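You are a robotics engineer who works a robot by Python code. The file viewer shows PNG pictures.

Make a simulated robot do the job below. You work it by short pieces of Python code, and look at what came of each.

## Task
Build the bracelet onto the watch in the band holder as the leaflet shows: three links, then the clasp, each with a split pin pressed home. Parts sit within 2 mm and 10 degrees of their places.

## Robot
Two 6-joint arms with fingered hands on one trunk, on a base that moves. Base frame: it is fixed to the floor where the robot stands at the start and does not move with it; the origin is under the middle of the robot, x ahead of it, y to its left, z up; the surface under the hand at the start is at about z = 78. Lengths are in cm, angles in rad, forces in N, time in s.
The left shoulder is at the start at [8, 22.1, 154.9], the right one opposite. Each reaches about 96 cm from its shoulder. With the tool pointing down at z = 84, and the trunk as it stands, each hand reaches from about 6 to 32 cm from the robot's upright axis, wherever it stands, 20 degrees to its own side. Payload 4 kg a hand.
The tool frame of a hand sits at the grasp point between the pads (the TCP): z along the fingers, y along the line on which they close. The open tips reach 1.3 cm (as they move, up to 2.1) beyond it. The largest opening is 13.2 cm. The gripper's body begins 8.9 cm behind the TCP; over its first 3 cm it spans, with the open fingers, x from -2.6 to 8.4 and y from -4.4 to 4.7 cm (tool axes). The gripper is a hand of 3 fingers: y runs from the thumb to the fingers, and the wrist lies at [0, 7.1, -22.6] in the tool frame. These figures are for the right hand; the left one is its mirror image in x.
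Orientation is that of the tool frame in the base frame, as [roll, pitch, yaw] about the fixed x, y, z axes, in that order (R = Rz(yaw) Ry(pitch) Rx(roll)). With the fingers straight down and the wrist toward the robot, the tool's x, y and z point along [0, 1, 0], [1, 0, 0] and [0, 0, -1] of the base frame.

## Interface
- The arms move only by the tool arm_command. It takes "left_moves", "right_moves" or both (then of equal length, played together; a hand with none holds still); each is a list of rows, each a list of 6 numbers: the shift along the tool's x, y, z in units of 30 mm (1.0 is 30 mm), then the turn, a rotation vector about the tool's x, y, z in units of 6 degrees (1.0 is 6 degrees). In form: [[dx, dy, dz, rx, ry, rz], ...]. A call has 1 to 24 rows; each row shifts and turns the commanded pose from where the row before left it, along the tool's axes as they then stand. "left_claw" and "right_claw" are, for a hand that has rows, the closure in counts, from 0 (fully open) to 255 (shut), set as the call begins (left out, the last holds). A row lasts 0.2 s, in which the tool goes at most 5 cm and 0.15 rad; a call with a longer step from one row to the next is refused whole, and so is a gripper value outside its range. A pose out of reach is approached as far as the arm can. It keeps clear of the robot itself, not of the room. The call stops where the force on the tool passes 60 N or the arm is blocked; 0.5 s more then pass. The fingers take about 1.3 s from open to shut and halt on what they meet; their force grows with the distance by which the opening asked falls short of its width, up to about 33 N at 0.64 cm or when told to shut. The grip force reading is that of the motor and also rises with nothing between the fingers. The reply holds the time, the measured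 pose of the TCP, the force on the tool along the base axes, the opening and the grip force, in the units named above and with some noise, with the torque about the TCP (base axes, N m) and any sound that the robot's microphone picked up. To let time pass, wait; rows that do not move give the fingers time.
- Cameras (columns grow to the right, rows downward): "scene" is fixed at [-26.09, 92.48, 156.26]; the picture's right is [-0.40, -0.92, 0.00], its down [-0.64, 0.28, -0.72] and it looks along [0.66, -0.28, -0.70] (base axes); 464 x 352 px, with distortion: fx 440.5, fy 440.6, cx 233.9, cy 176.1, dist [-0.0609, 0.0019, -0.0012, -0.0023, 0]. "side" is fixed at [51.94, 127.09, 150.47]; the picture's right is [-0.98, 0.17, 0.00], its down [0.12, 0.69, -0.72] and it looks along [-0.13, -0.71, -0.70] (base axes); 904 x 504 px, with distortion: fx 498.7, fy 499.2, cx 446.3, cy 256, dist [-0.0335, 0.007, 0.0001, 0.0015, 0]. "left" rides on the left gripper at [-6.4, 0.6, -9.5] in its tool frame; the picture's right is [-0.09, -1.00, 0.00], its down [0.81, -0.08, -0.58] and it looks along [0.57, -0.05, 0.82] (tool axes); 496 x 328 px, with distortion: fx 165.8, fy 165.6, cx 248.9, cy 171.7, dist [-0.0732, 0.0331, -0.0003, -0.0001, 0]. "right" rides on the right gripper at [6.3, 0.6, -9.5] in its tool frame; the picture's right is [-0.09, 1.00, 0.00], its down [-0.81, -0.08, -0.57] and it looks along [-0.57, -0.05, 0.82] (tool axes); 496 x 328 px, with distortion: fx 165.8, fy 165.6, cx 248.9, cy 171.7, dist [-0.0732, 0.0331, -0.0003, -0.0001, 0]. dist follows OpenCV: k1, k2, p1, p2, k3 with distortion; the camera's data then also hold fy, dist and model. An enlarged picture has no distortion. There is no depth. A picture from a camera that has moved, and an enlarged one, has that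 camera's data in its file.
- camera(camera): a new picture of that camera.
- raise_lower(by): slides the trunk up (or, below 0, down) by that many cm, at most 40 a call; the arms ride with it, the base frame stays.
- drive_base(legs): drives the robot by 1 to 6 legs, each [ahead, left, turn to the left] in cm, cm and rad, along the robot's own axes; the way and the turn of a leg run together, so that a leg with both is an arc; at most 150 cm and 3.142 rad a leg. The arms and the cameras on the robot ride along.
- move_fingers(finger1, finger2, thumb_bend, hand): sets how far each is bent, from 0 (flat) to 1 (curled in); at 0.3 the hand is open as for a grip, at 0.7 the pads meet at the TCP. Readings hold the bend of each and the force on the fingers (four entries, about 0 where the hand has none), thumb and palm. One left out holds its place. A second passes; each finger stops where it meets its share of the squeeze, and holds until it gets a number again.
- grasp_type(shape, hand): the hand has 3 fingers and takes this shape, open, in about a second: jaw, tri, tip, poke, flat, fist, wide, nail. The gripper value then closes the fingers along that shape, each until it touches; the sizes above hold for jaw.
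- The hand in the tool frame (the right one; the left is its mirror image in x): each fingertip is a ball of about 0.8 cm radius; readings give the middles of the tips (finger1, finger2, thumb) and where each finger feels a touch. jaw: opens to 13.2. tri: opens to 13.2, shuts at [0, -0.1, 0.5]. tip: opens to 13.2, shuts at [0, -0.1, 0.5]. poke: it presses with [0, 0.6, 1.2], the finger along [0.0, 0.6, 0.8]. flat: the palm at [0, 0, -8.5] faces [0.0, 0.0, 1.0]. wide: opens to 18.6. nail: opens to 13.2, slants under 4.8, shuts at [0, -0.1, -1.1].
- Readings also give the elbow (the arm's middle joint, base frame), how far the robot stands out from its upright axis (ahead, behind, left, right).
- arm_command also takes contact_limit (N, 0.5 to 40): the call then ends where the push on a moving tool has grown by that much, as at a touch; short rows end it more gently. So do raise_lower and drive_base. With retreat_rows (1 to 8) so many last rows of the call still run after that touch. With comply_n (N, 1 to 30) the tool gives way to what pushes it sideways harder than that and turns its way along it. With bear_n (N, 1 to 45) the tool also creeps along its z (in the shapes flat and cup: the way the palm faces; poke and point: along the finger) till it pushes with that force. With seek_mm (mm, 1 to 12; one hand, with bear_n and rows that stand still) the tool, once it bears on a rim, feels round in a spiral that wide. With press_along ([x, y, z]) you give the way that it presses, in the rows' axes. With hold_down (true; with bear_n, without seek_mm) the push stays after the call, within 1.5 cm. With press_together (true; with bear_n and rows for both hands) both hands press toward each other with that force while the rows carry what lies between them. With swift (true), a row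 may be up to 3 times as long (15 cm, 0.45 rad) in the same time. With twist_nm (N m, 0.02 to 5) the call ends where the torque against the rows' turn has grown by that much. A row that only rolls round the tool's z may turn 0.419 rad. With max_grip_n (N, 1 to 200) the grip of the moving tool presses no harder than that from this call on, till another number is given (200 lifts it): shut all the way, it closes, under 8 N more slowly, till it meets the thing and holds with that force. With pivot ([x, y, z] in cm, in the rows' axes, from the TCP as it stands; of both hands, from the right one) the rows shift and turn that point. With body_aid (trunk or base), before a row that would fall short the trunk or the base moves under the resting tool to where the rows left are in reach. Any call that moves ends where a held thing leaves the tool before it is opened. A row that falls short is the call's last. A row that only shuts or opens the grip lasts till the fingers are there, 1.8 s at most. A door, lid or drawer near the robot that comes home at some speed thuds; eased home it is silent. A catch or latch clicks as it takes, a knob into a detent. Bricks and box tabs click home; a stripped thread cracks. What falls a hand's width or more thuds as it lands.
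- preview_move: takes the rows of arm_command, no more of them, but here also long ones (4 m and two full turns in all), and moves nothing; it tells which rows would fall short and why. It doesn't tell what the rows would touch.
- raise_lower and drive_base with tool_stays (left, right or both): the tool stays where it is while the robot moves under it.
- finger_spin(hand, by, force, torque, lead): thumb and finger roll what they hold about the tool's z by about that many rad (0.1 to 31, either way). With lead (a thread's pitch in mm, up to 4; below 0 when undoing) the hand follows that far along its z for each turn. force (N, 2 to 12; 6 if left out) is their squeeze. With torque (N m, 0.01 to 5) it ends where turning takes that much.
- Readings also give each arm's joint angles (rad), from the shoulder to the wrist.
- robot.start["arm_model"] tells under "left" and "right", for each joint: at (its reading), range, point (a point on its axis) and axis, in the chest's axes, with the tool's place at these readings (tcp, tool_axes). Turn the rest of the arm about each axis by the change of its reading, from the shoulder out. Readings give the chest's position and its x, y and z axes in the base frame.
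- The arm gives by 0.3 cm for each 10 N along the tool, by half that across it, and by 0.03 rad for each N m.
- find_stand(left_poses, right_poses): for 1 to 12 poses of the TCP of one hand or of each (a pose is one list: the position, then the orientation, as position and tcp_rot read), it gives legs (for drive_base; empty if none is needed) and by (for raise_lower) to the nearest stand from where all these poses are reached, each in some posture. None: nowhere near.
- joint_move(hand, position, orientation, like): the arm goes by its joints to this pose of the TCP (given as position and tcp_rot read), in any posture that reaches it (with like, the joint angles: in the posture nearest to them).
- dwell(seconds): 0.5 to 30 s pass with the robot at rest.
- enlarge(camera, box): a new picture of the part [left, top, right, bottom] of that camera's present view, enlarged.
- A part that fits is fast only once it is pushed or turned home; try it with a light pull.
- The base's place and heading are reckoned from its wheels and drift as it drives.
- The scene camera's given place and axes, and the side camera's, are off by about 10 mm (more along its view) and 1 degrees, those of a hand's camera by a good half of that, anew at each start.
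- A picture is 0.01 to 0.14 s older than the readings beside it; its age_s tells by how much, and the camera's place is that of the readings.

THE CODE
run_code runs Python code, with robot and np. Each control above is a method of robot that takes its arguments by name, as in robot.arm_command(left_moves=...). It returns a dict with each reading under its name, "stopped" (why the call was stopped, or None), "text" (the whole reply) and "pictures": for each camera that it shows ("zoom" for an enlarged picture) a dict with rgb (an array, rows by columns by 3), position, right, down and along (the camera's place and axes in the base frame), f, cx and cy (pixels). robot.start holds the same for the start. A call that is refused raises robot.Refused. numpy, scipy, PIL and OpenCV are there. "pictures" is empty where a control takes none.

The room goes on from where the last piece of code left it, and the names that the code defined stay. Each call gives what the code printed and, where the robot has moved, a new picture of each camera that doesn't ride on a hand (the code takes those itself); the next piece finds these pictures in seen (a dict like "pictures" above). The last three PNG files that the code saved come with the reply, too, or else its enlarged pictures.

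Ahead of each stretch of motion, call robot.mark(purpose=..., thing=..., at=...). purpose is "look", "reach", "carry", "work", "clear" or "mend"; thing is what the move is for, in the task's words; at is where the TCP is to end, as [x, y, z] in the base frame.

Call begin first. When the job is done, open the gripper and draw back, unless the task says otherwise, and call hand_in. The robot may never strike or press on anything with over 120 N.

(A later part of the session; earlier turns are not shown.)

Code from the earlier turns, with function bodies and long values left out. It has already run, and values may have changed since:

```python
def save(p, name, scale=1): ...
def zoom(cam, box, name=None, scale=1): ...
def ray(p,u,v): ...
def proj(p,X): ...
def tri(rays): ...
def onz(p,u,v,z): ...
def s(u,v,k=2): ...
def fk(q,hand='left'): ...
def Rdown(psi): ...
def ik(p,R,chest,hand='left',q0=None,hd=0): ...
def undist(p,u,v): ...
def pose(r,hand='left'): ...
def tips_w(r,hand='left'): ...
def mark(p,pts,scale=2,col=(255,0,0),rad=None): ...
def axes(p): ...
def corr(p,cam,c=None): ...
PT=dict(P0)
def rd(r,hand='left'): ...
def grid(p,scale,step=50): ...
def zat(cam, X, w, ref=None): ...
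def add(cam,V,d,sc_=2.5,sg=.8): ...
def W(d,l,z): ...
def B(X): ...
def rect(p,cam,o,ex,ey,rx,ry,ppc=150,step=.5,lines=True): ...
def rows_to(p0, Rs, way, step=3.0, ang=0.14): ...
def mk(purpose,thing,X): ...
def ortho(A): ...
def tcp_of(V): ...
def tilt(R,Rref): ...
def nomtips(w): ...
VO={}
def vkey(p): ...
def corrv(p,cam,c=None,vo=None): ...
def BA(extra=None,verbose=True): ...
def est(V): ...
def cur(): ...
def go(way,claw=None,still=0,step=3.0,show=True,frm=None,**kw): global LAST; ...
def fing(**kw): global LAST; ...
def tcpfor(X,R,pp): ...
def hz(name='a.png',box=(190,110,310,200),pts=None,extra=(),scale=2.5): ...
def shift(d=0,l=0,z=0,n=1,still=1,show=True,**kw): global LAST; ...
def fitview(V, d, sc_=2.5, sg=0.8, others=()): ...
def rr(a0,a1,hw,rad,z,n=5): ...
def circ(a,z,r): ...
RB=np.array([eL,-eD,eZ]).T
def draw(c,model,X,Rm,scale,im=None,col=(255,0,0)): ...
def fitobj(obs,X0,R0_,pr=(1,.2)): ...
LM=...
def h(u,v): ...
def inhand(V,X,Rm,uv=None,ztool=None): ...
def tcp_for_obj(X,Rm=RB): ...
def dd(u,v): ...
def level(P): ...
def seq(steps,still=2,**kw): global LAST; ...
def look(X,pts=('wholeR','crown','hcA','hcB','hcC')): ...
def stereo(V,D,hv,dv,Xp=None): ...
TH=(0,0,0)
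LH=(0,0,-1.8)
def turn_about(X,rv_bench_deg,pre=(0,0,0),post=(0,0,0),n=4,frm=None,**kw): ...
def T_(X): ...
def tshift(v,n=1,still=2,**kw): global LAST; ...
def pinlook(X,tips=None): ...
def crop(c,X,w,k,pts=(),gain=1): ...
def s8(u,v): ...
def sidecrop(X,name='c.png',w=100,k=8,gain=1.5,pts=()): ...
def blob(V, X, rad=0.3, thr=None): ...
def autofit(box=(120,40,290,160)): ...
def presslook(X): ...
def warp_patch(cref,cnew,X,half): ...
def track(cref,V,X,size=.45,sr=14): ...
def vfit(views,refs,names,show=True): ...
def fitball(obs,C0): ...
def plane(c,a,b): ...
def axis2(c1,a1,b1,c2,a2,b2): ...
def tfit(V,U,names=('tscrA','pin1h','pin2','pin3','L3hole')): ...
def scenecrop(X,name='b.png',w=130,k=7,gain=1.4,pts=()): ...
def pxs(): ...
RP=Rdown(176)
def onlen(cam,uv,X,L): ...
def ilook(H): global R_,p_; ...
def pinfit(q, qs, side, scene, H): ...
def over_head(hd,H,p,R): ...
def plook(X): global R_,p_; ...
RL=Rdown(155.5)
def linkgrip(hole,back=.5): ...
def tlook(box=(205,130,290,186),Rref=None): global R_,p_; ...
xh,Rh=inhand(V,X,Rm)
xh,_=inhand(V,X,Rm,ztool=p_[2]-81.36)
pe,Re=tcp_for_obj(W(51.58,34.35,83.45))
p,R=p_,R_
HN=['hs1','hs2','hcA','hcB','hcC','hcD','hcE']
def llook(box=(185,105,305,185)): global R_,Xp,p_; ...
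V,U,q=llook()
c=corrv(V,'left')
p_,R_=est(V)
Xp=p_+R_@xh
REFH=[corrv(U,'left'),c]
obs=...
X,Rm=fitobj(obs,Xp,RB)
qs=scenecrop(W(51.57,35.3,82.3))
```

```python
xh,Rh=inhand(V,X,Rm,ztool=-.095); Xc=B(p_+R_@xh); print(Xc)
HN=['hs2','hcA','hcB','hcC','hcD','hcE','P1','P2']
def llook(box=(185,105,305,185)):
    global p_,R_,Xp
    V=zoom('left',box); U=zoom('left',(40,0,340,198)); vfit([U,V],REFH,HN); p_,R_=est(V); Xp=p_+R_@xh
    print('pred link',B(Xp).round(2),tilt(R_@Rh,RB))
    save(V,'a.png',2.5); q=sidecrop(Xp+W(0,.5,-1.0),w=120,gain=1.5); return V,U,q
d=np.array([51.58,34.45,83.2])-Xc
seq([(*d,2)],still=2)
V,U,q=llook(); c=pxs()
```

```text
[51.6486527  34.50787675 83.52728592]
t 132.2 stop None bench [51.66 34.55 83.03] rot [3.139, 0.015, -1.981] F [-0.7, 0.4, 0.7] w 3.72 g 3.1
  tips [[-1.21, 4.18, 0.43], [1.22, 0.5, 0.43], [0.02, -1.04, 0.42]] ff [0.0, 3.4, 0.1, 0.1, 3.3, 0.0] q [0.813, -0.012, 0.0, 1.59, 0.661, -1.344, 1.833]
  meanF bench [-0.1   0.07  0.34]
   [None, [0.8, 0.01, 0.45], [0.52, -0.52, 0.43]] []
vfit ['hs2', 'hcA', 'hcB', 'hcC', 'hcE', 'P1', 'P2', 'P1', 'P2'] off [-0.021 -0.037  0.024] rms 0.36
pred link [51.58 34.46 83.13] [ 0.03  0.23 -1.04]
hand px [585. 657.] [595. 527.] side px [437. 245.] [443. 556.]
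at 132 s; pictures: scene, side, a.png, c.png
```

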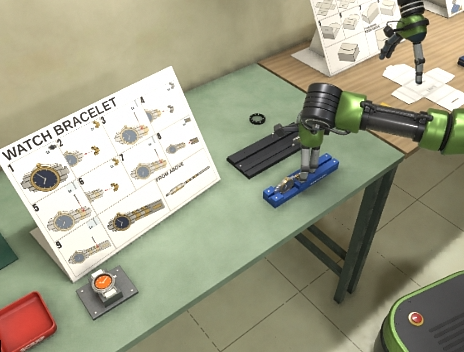

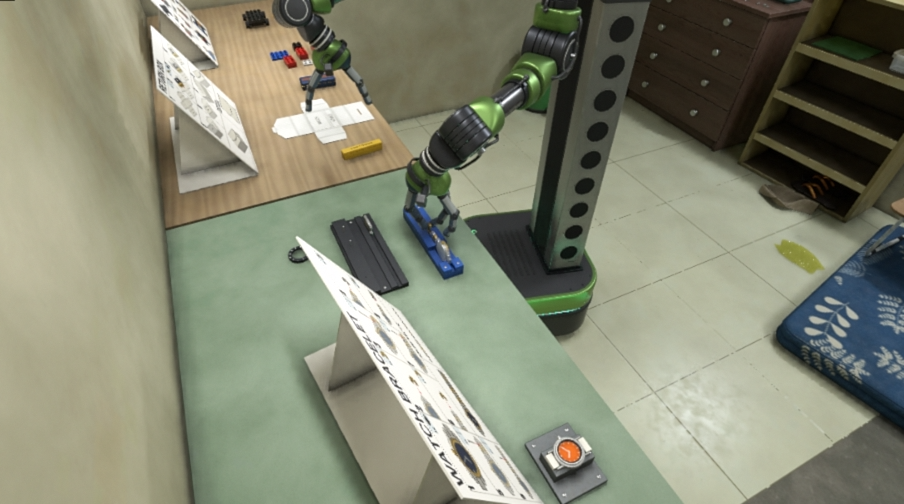

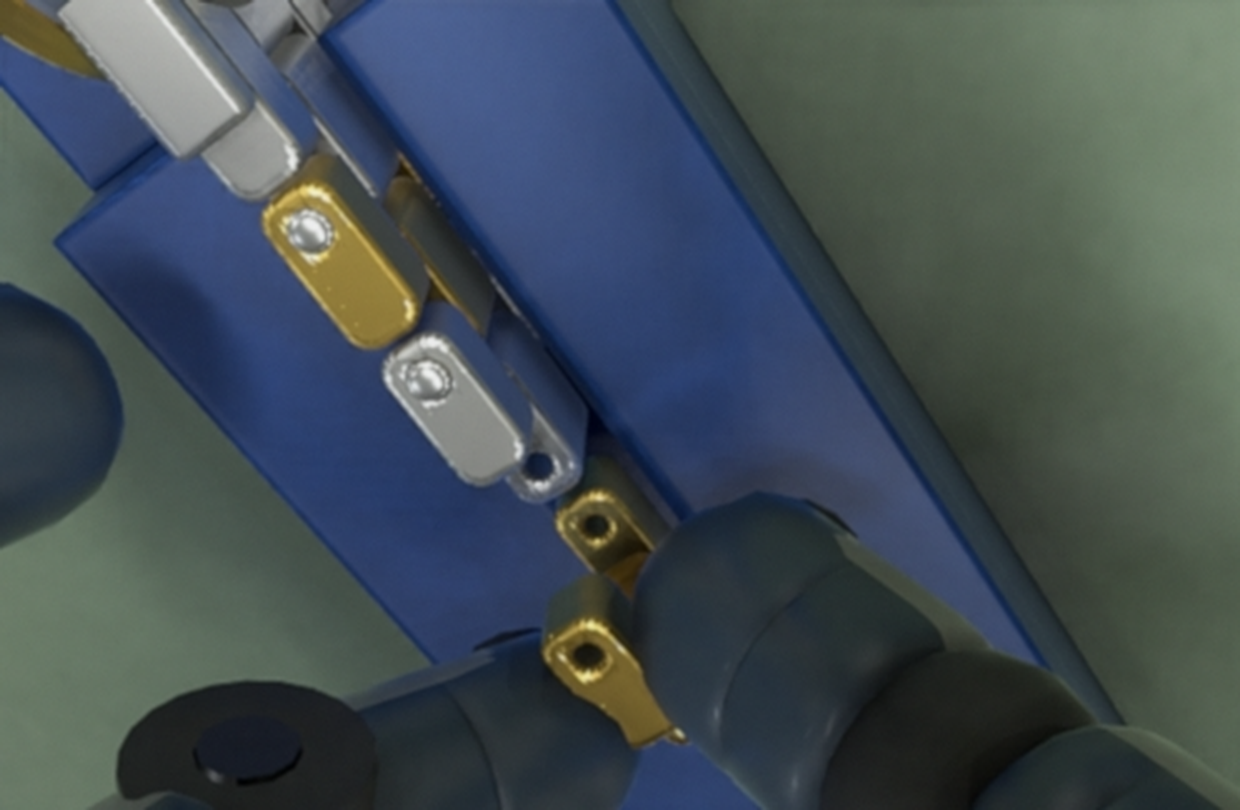

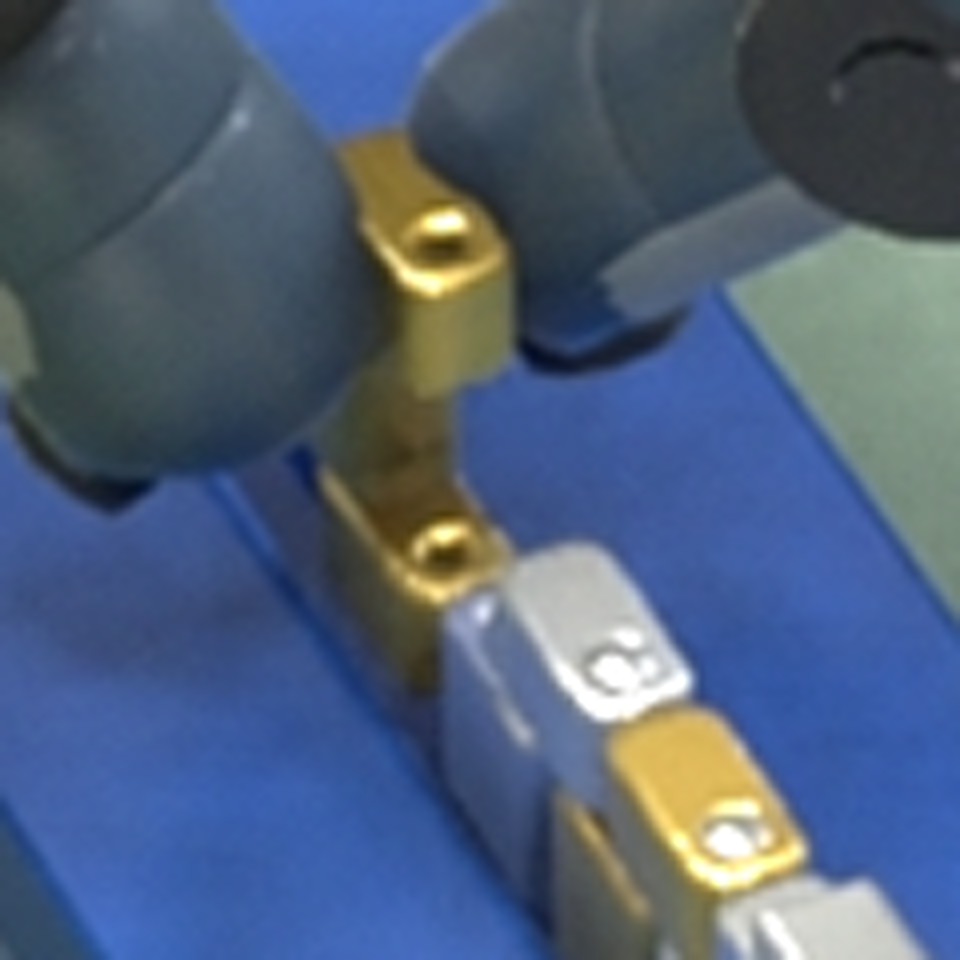

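```python
seq([(0,0,-.89,5)],still=2,contact_limit=3)
V,U,q=llook(); c=pxs()
```

```text
t 134.0 stop None bench [51.71 34.35 82.18] rot [3.139, 0.015, -1.983] F [1.0, -0.1, 1.0] w 3.72 g 2.7
  tips [[-1.21, 4.18, 0.43], [1.22, 0.5, 0.43], [0.02, -1.04, 0.42]] ff [0.1, 3.3, 0.0, 0.1, 3.4, 0.1] q [0.812, -0.014, 0.0, 1.567, 0.665, -1.325, 1.819]
  meanF bench [-0.18 -0.09 -0.19]
   [None, [0.81, -0.05, 0.31], [0.52, -0.51, 0.45]] []
vfit ['hcA', 'hcB', 'hcE', 'P1', 'P2', 'P1', 'P2'] off [ 0.072 -0.026  0.059] rms 0.12
pred link [51.52 34.34 82.28] [ 0.04  0.18 -1.08]
hand px [585. 657.] [595. 527.] side px [437. 245.] [443. 553.]
at 134 s; pictures: scene, side, a.png, c.png
```

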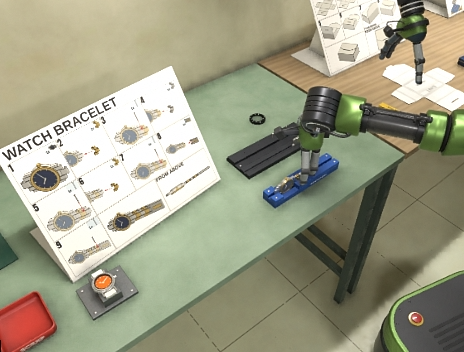

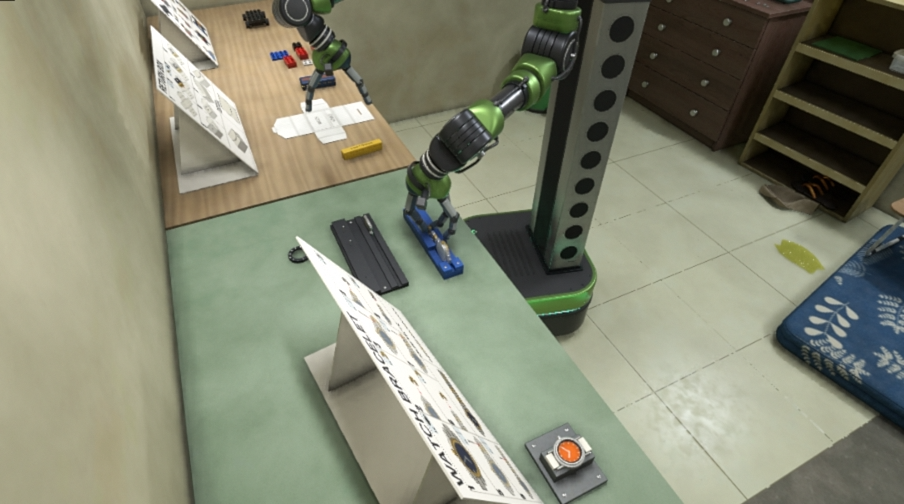

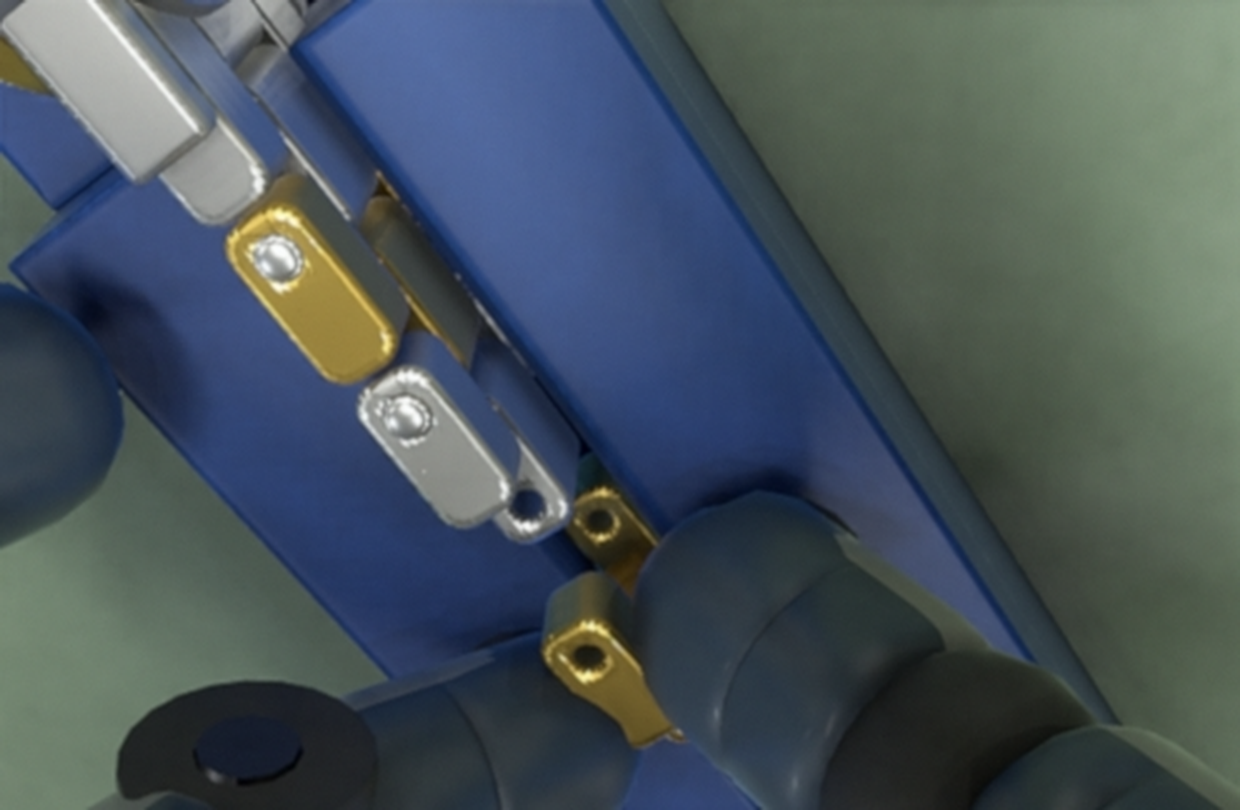

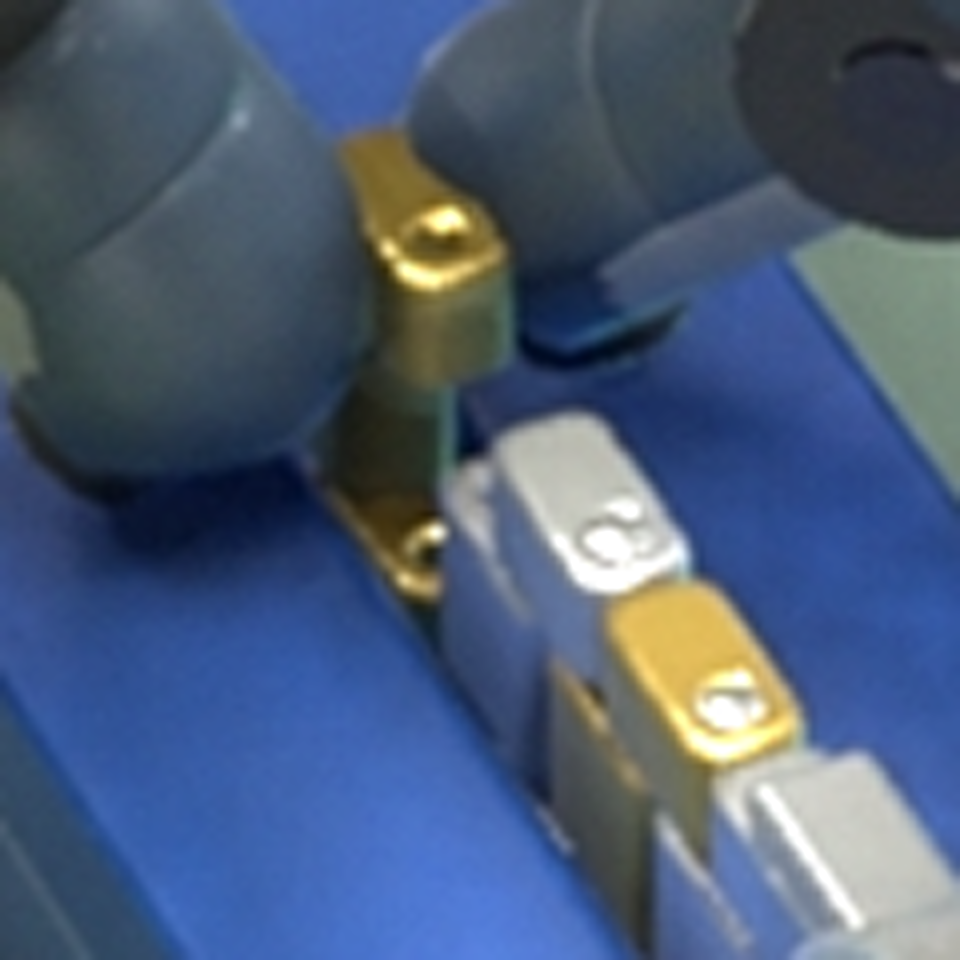

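```python
seq([(.05,.15,-.06,2),(0,.42,0,4)],still=2)
V,U,q=llook(); c=pxs()
```

```text
t 135.6 stop None bench [51.69 34.94 82.13] rot [3.139, 0.015, -1.981] F [-0.3, -0.1, 0.3] w 3.72 g 3.0
  tips [[-1.21, 4.18, 0.43], [1.22, 0.5, 0.43], [0.02, -1.04, 0.42]] ff [0.0, 3.4, 0.0, 0.0, 3.4, 0.0] q [0.826, -0.002, 0.0, 1.552, 0.668, -1.33, 1.806]
  meanF bench [-0.12 -0.22  0.23]
   [None, [0.77, 0.03, 0.42], [0.5, -0.4, 0.43]] []
vfit ['hs2', 'hcA', 'hcB', 'hcE', 'P1', 'P2', 'P1', 'P2'] off [-0.044 -0.09  -0.111] rms 0.24
pred link [51.62 34.99 82.24] [-0.02  0.24 -1.1 ]
hand px [585. 656.] [595. 527.] side px [436. 245.] [441. 553.]
at 136 s; pictures: scene, side, a.png, c.png
```

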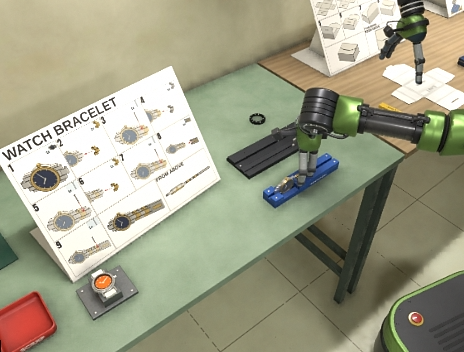

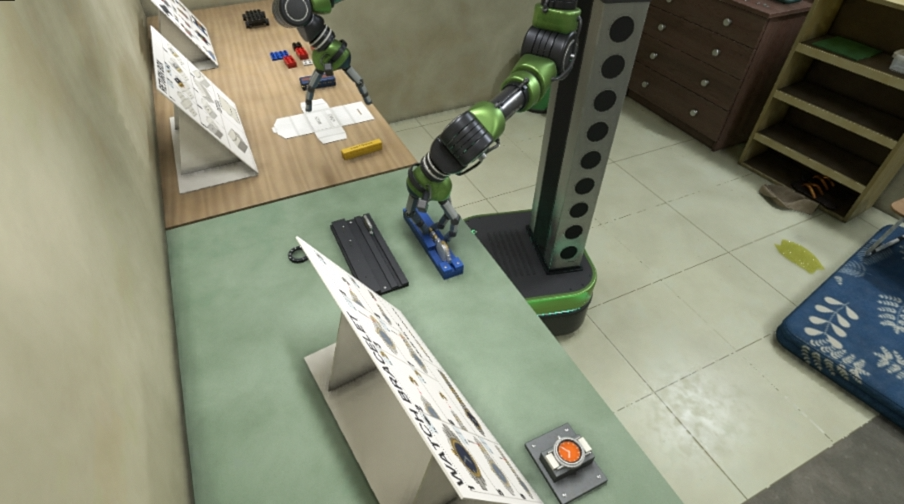

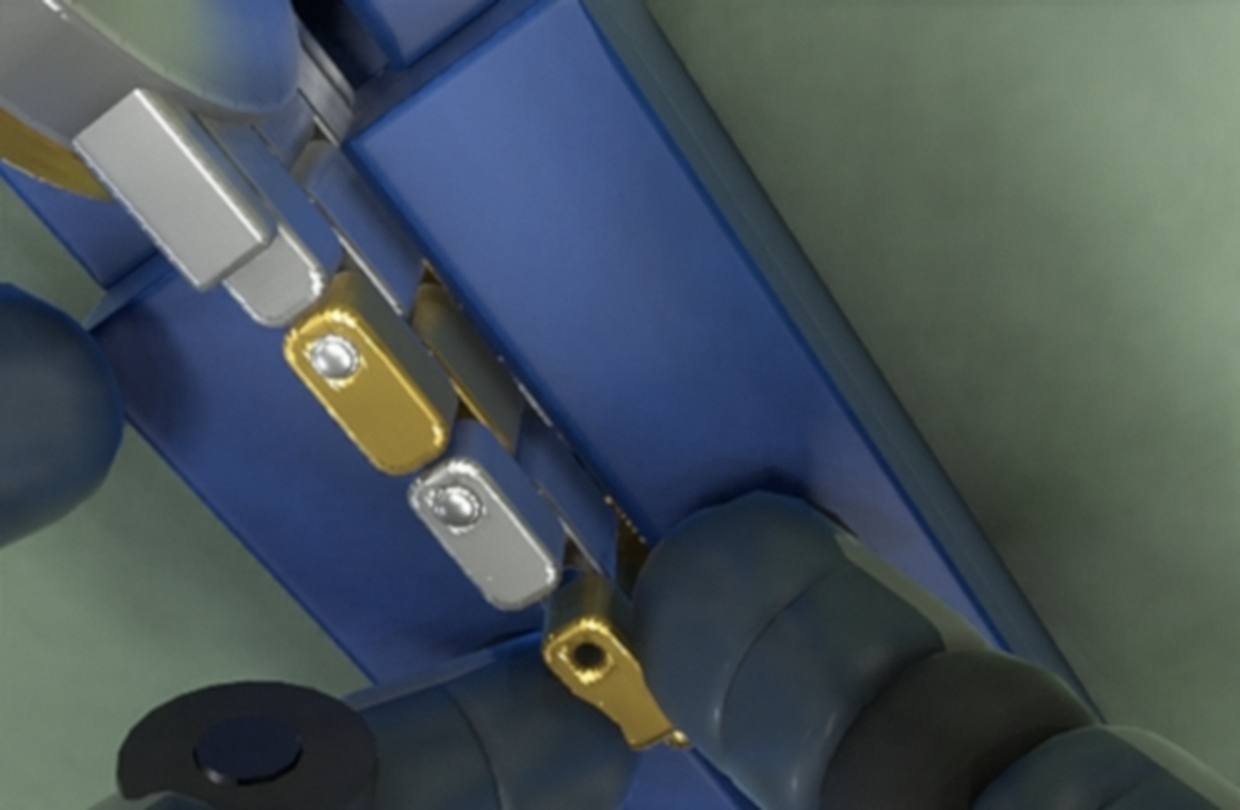

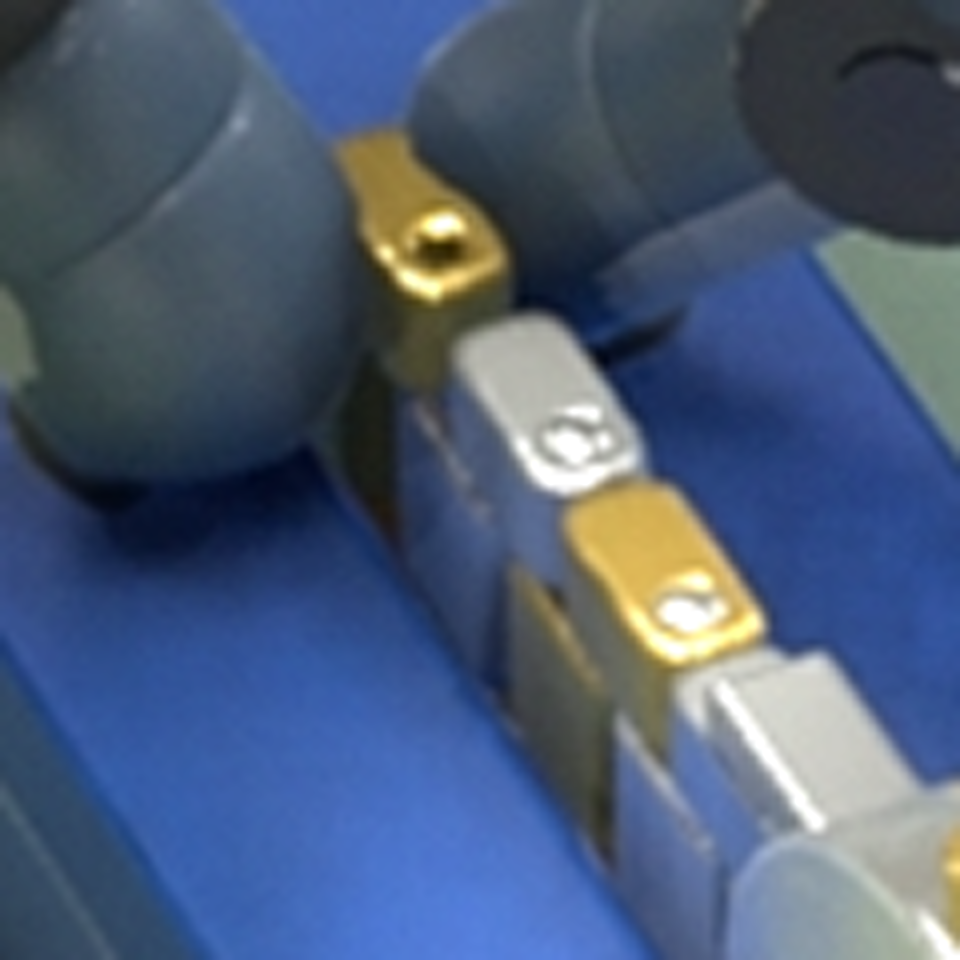

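```python
a2=B(onz(c,*h(588,654),82.23)); print(a2.round(2),B(onz(q,*s8(436,243),82.23)).round(2))
seq([(-.035,.22,-.01,4)],still=2)
V,U,q=llook(); c=pxs()
Z=zoom('left',(218,148,263,178)); cz=corrv(Z,'left')
save(draw(cz,LM,W(51.58,35.195,82.2),RB,2.5,draw(cz,LM,W(51.585,36.39,82.2),RB,2.5)),'a.png')
```

```text
[51.64 34.99 82.23] [51.6  34.96 82.23]
t 136.9 stop None bench [51.62 35.21 82.12] rot [3.139, 0.015, -1.983] F [-0.6, -0.1, -0.7] w 3.72 g 3.8
  tips [[-1.21, 4.18, 0.43], [1.22, 0.5, 0.43], [0.02, -1.04, 0.42]] ff [0.0, 3.3, 0.0, 0.0, 3.5, 0.1] q [0.831, 0.0, 0.0, 1.55, 0.668, -1.333, 1.801]
  meanF bench [ 0.25 -0.18  0.23]
   [None, [0.8, -0.03, 0.37], [0.51, -0.51, 0.35]] []
vfit ['hs2', 'hcA', 'hcB', 'hcE', 'P1', 'P2', 'P1', 'P2'] off [ 0.132 -0.065 -0.007] rms 0.22
pred link [51.52 35.22 82.23] [ 0.03  0.18 -1.13]
hand px [585. 656.] [595. 527.] side px [441. 246.] [446. 554.]
at 137 s; pictures: scene, side, c.png, a.png
```

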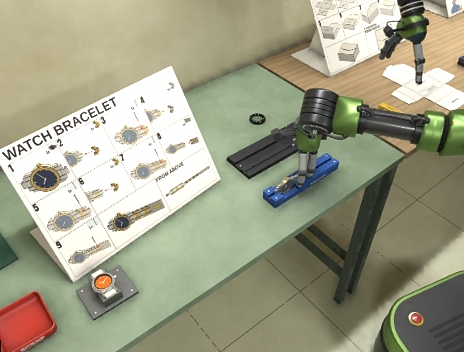

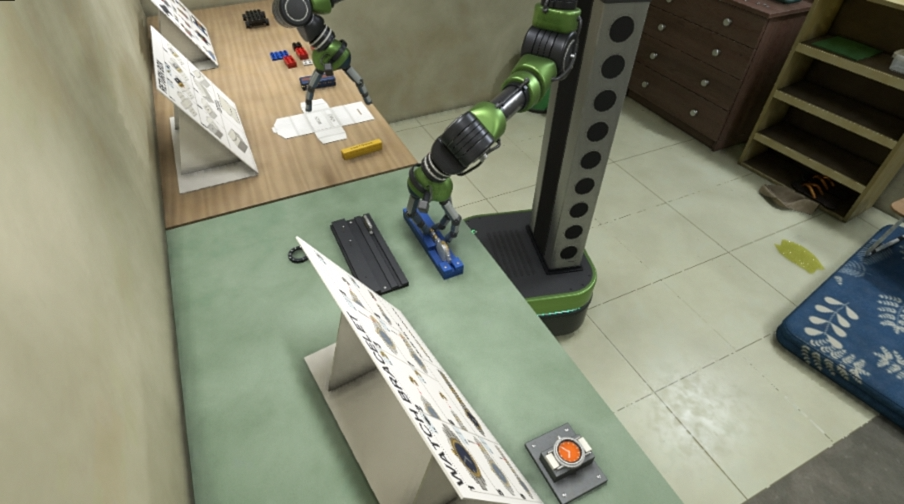

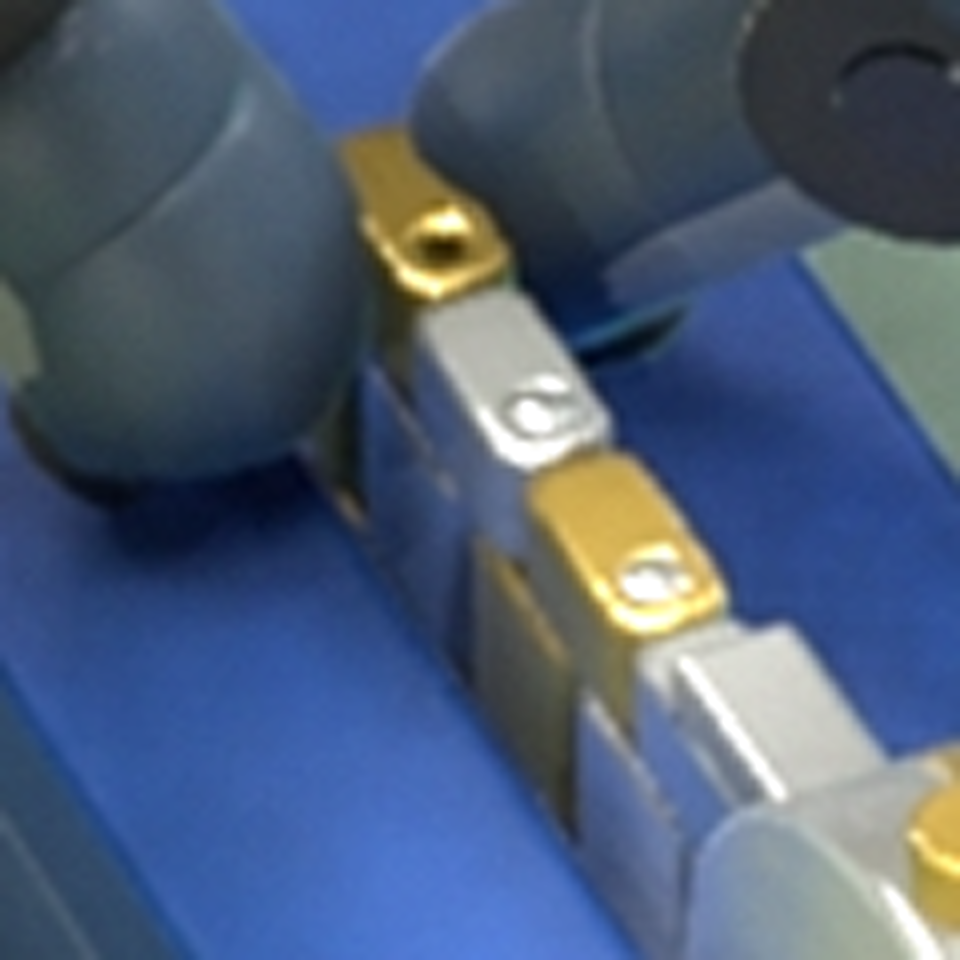

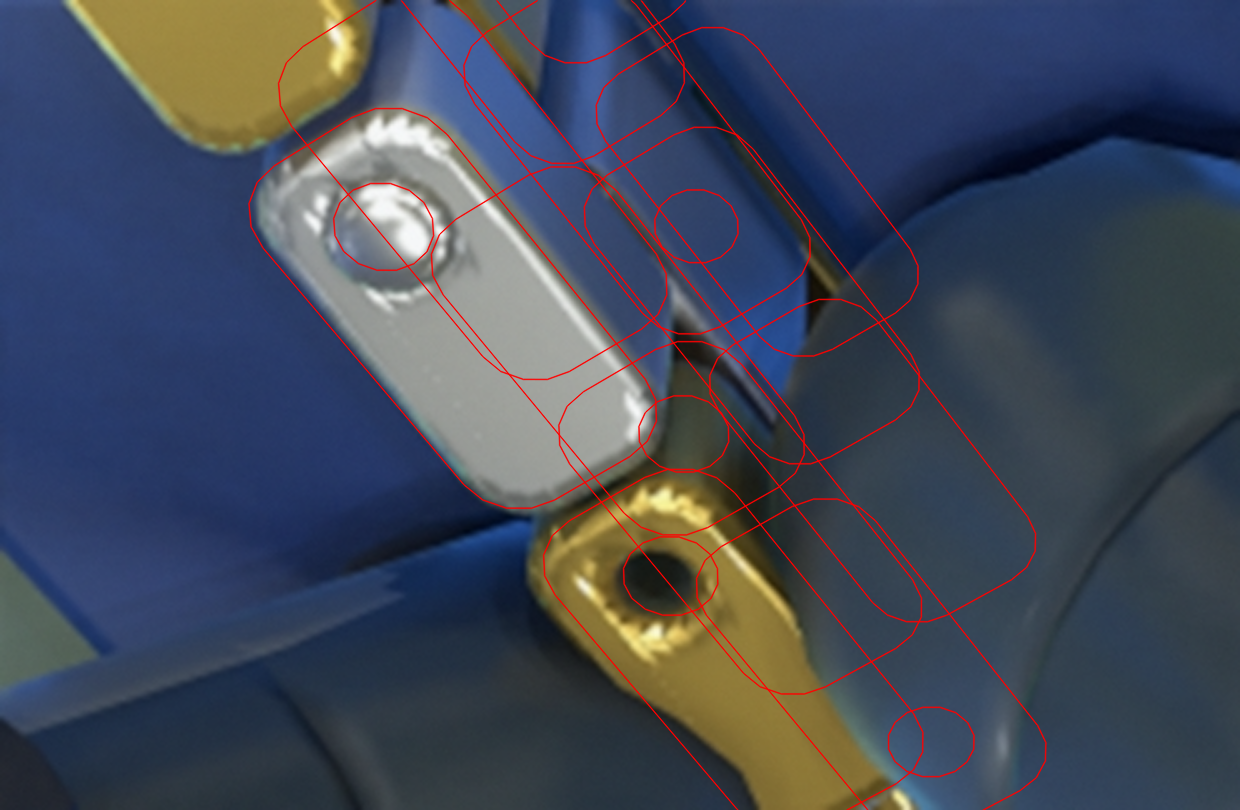

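```python
mk('clear','gold link',p_+W(0,0,3))
fing(finger2=.688,thumb_bend=.67)
V,U,q=llook(); c=corrv(V,'left')
Z=zoom('left',(218,148,263,178)); cz=corrv(Z,'left')
save(draw(cz,LM,W(51.58,35.195,82.2),RB,2.5,draw(cz,LM,W(51.585,36.39,82.2),RB,2.5)),'a.png')
```

```text
t 137.8 stop None bench [51.61 35.2  82.1 ] rot [3.139, 0.015, -1.983] F [-0.6, 0.9, 0.8] w 4.11 g 0.1
  tips [[-1.21, 4.18, 0.43], [1.13, 1.16, 0.48], [-0.06, -1.42, 0.39]] ff [0.0, 0.1, 0.0, 0.0, 0.1, 0.0] q [0.831, 0.0, 0.0, 1.55, 0.668, -1.333, 1.801]
  bend [0.5, 0.68, 0.67] []
vfit ['hs2', 'hcA', 'hcB', 'hcE', 'P1', 'P2', 'P1', 'P2'] off [ 0.131 -0.06  -0.006] rms 0.2
pred link [51.51 35.22 82.21] [ 0.04  0.21 -1.11]
at 138 s; pictures: scene, side, c.png, a.png
```

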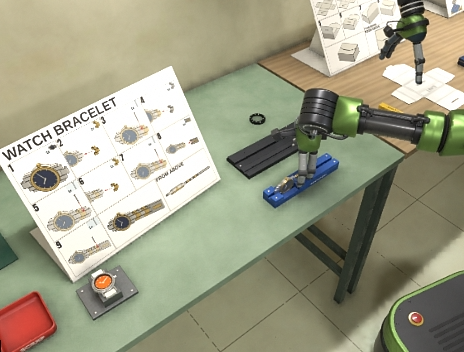

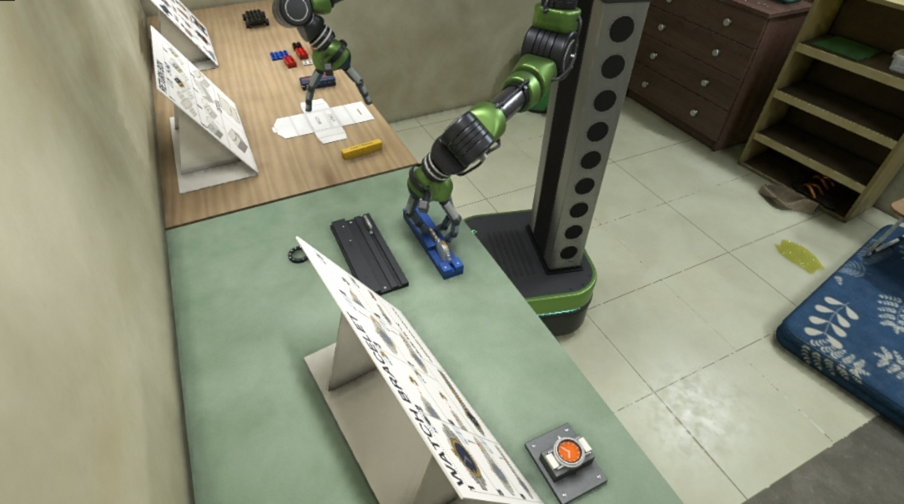

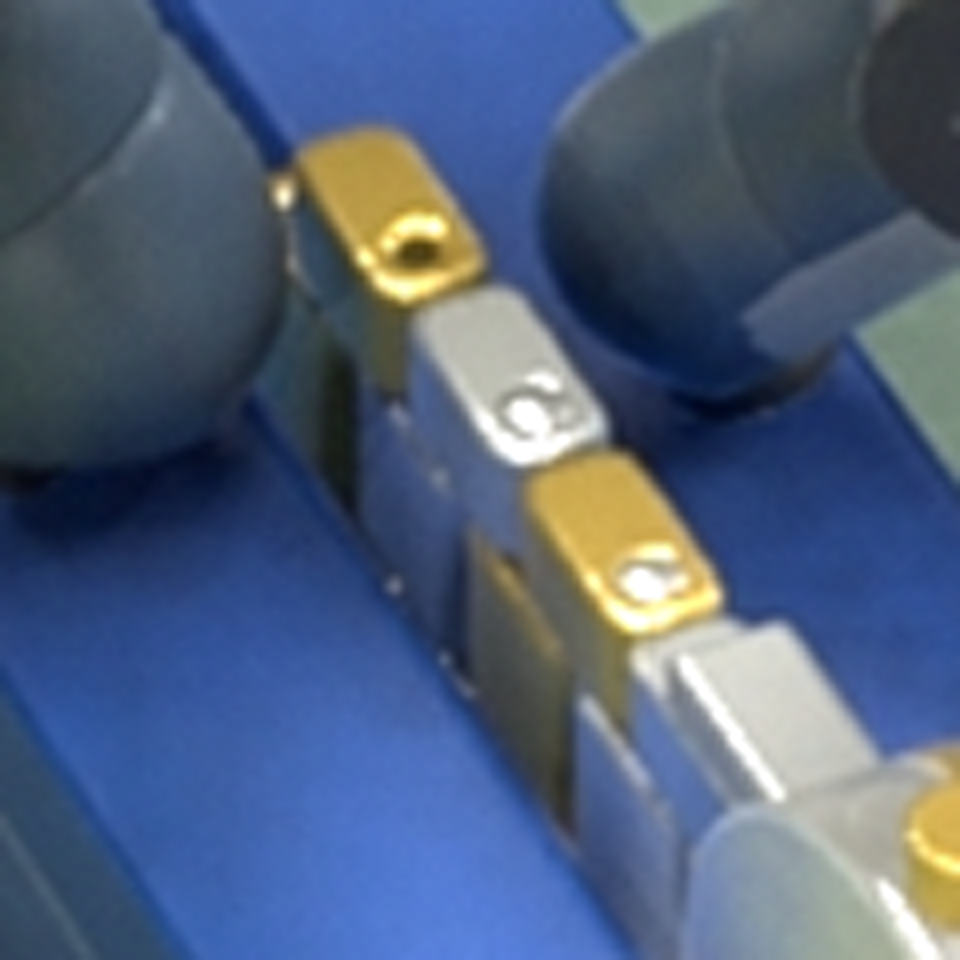

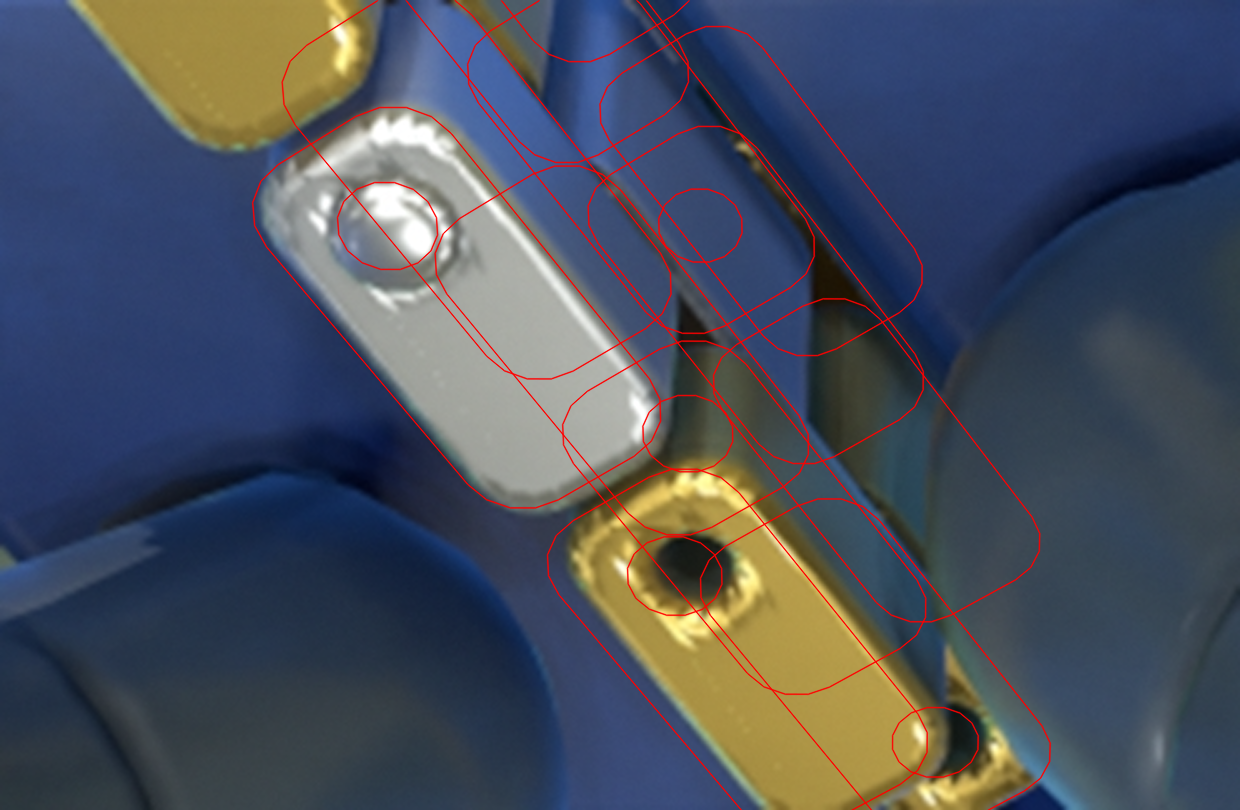

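```python
H3=onz(cz,*h(692,570),82.2); print('hole3',B(H3).round(2))
p,R=p_,R_
PQ=np.array([.61,-.14,0.]); g=PT['pin3']-RP@PQ; g[2]=81.27
mk('reach','pin 3',g)
go([(p+W(.05,0,.5),R,1),(p+W(.08,0,1.6),R,1),(p+W(1,0,3.0),R,1),(g+W(-1.5,0.3,3.3),RP,4),(g+W(0,0,1.75),RP,2)],still=2,frm=(p,R))
V,U=tlook(Rref=RP)
save(mark(corrv(U,'left'),[PT[k] for k in ('tscrB','pin1h','pin2h','pin3','pin4','Chole')],2.5),'b.png')
q=sidecrop(PT['pin3']-np.array([0,0,.6]),w=120,gain=1.8)
```

```text
hole3 [51.63 35.18 82.2 ]
t 140.2 stop None bench [68.02 30.92 83.11] rot [-3.138, -0.006, -1.636] F [0.3, 0.2, -0.5] w 4.09 g 0.0
  tips [[-1.21, 4.18, 0.43], [1.13, 1.16, 0.48], [-0.06, -1.42, 0.39]] ff [0.0, 0.0, 0.0, 0.1, 0.0, 0.0] q [0.564, 0.33, 0.0, 1.154, 0.494, -0.946, 2.332]
vfit ['pin2h', 'pin3', 'pin4'] off [-0.009  0.027  0.112] rms 0.1
tcp [68.08 30.95 83.14] [-0.44  0.04  0.2 ]
at 140 s; pictures: scene, side, a.png, b.png, c.png
```

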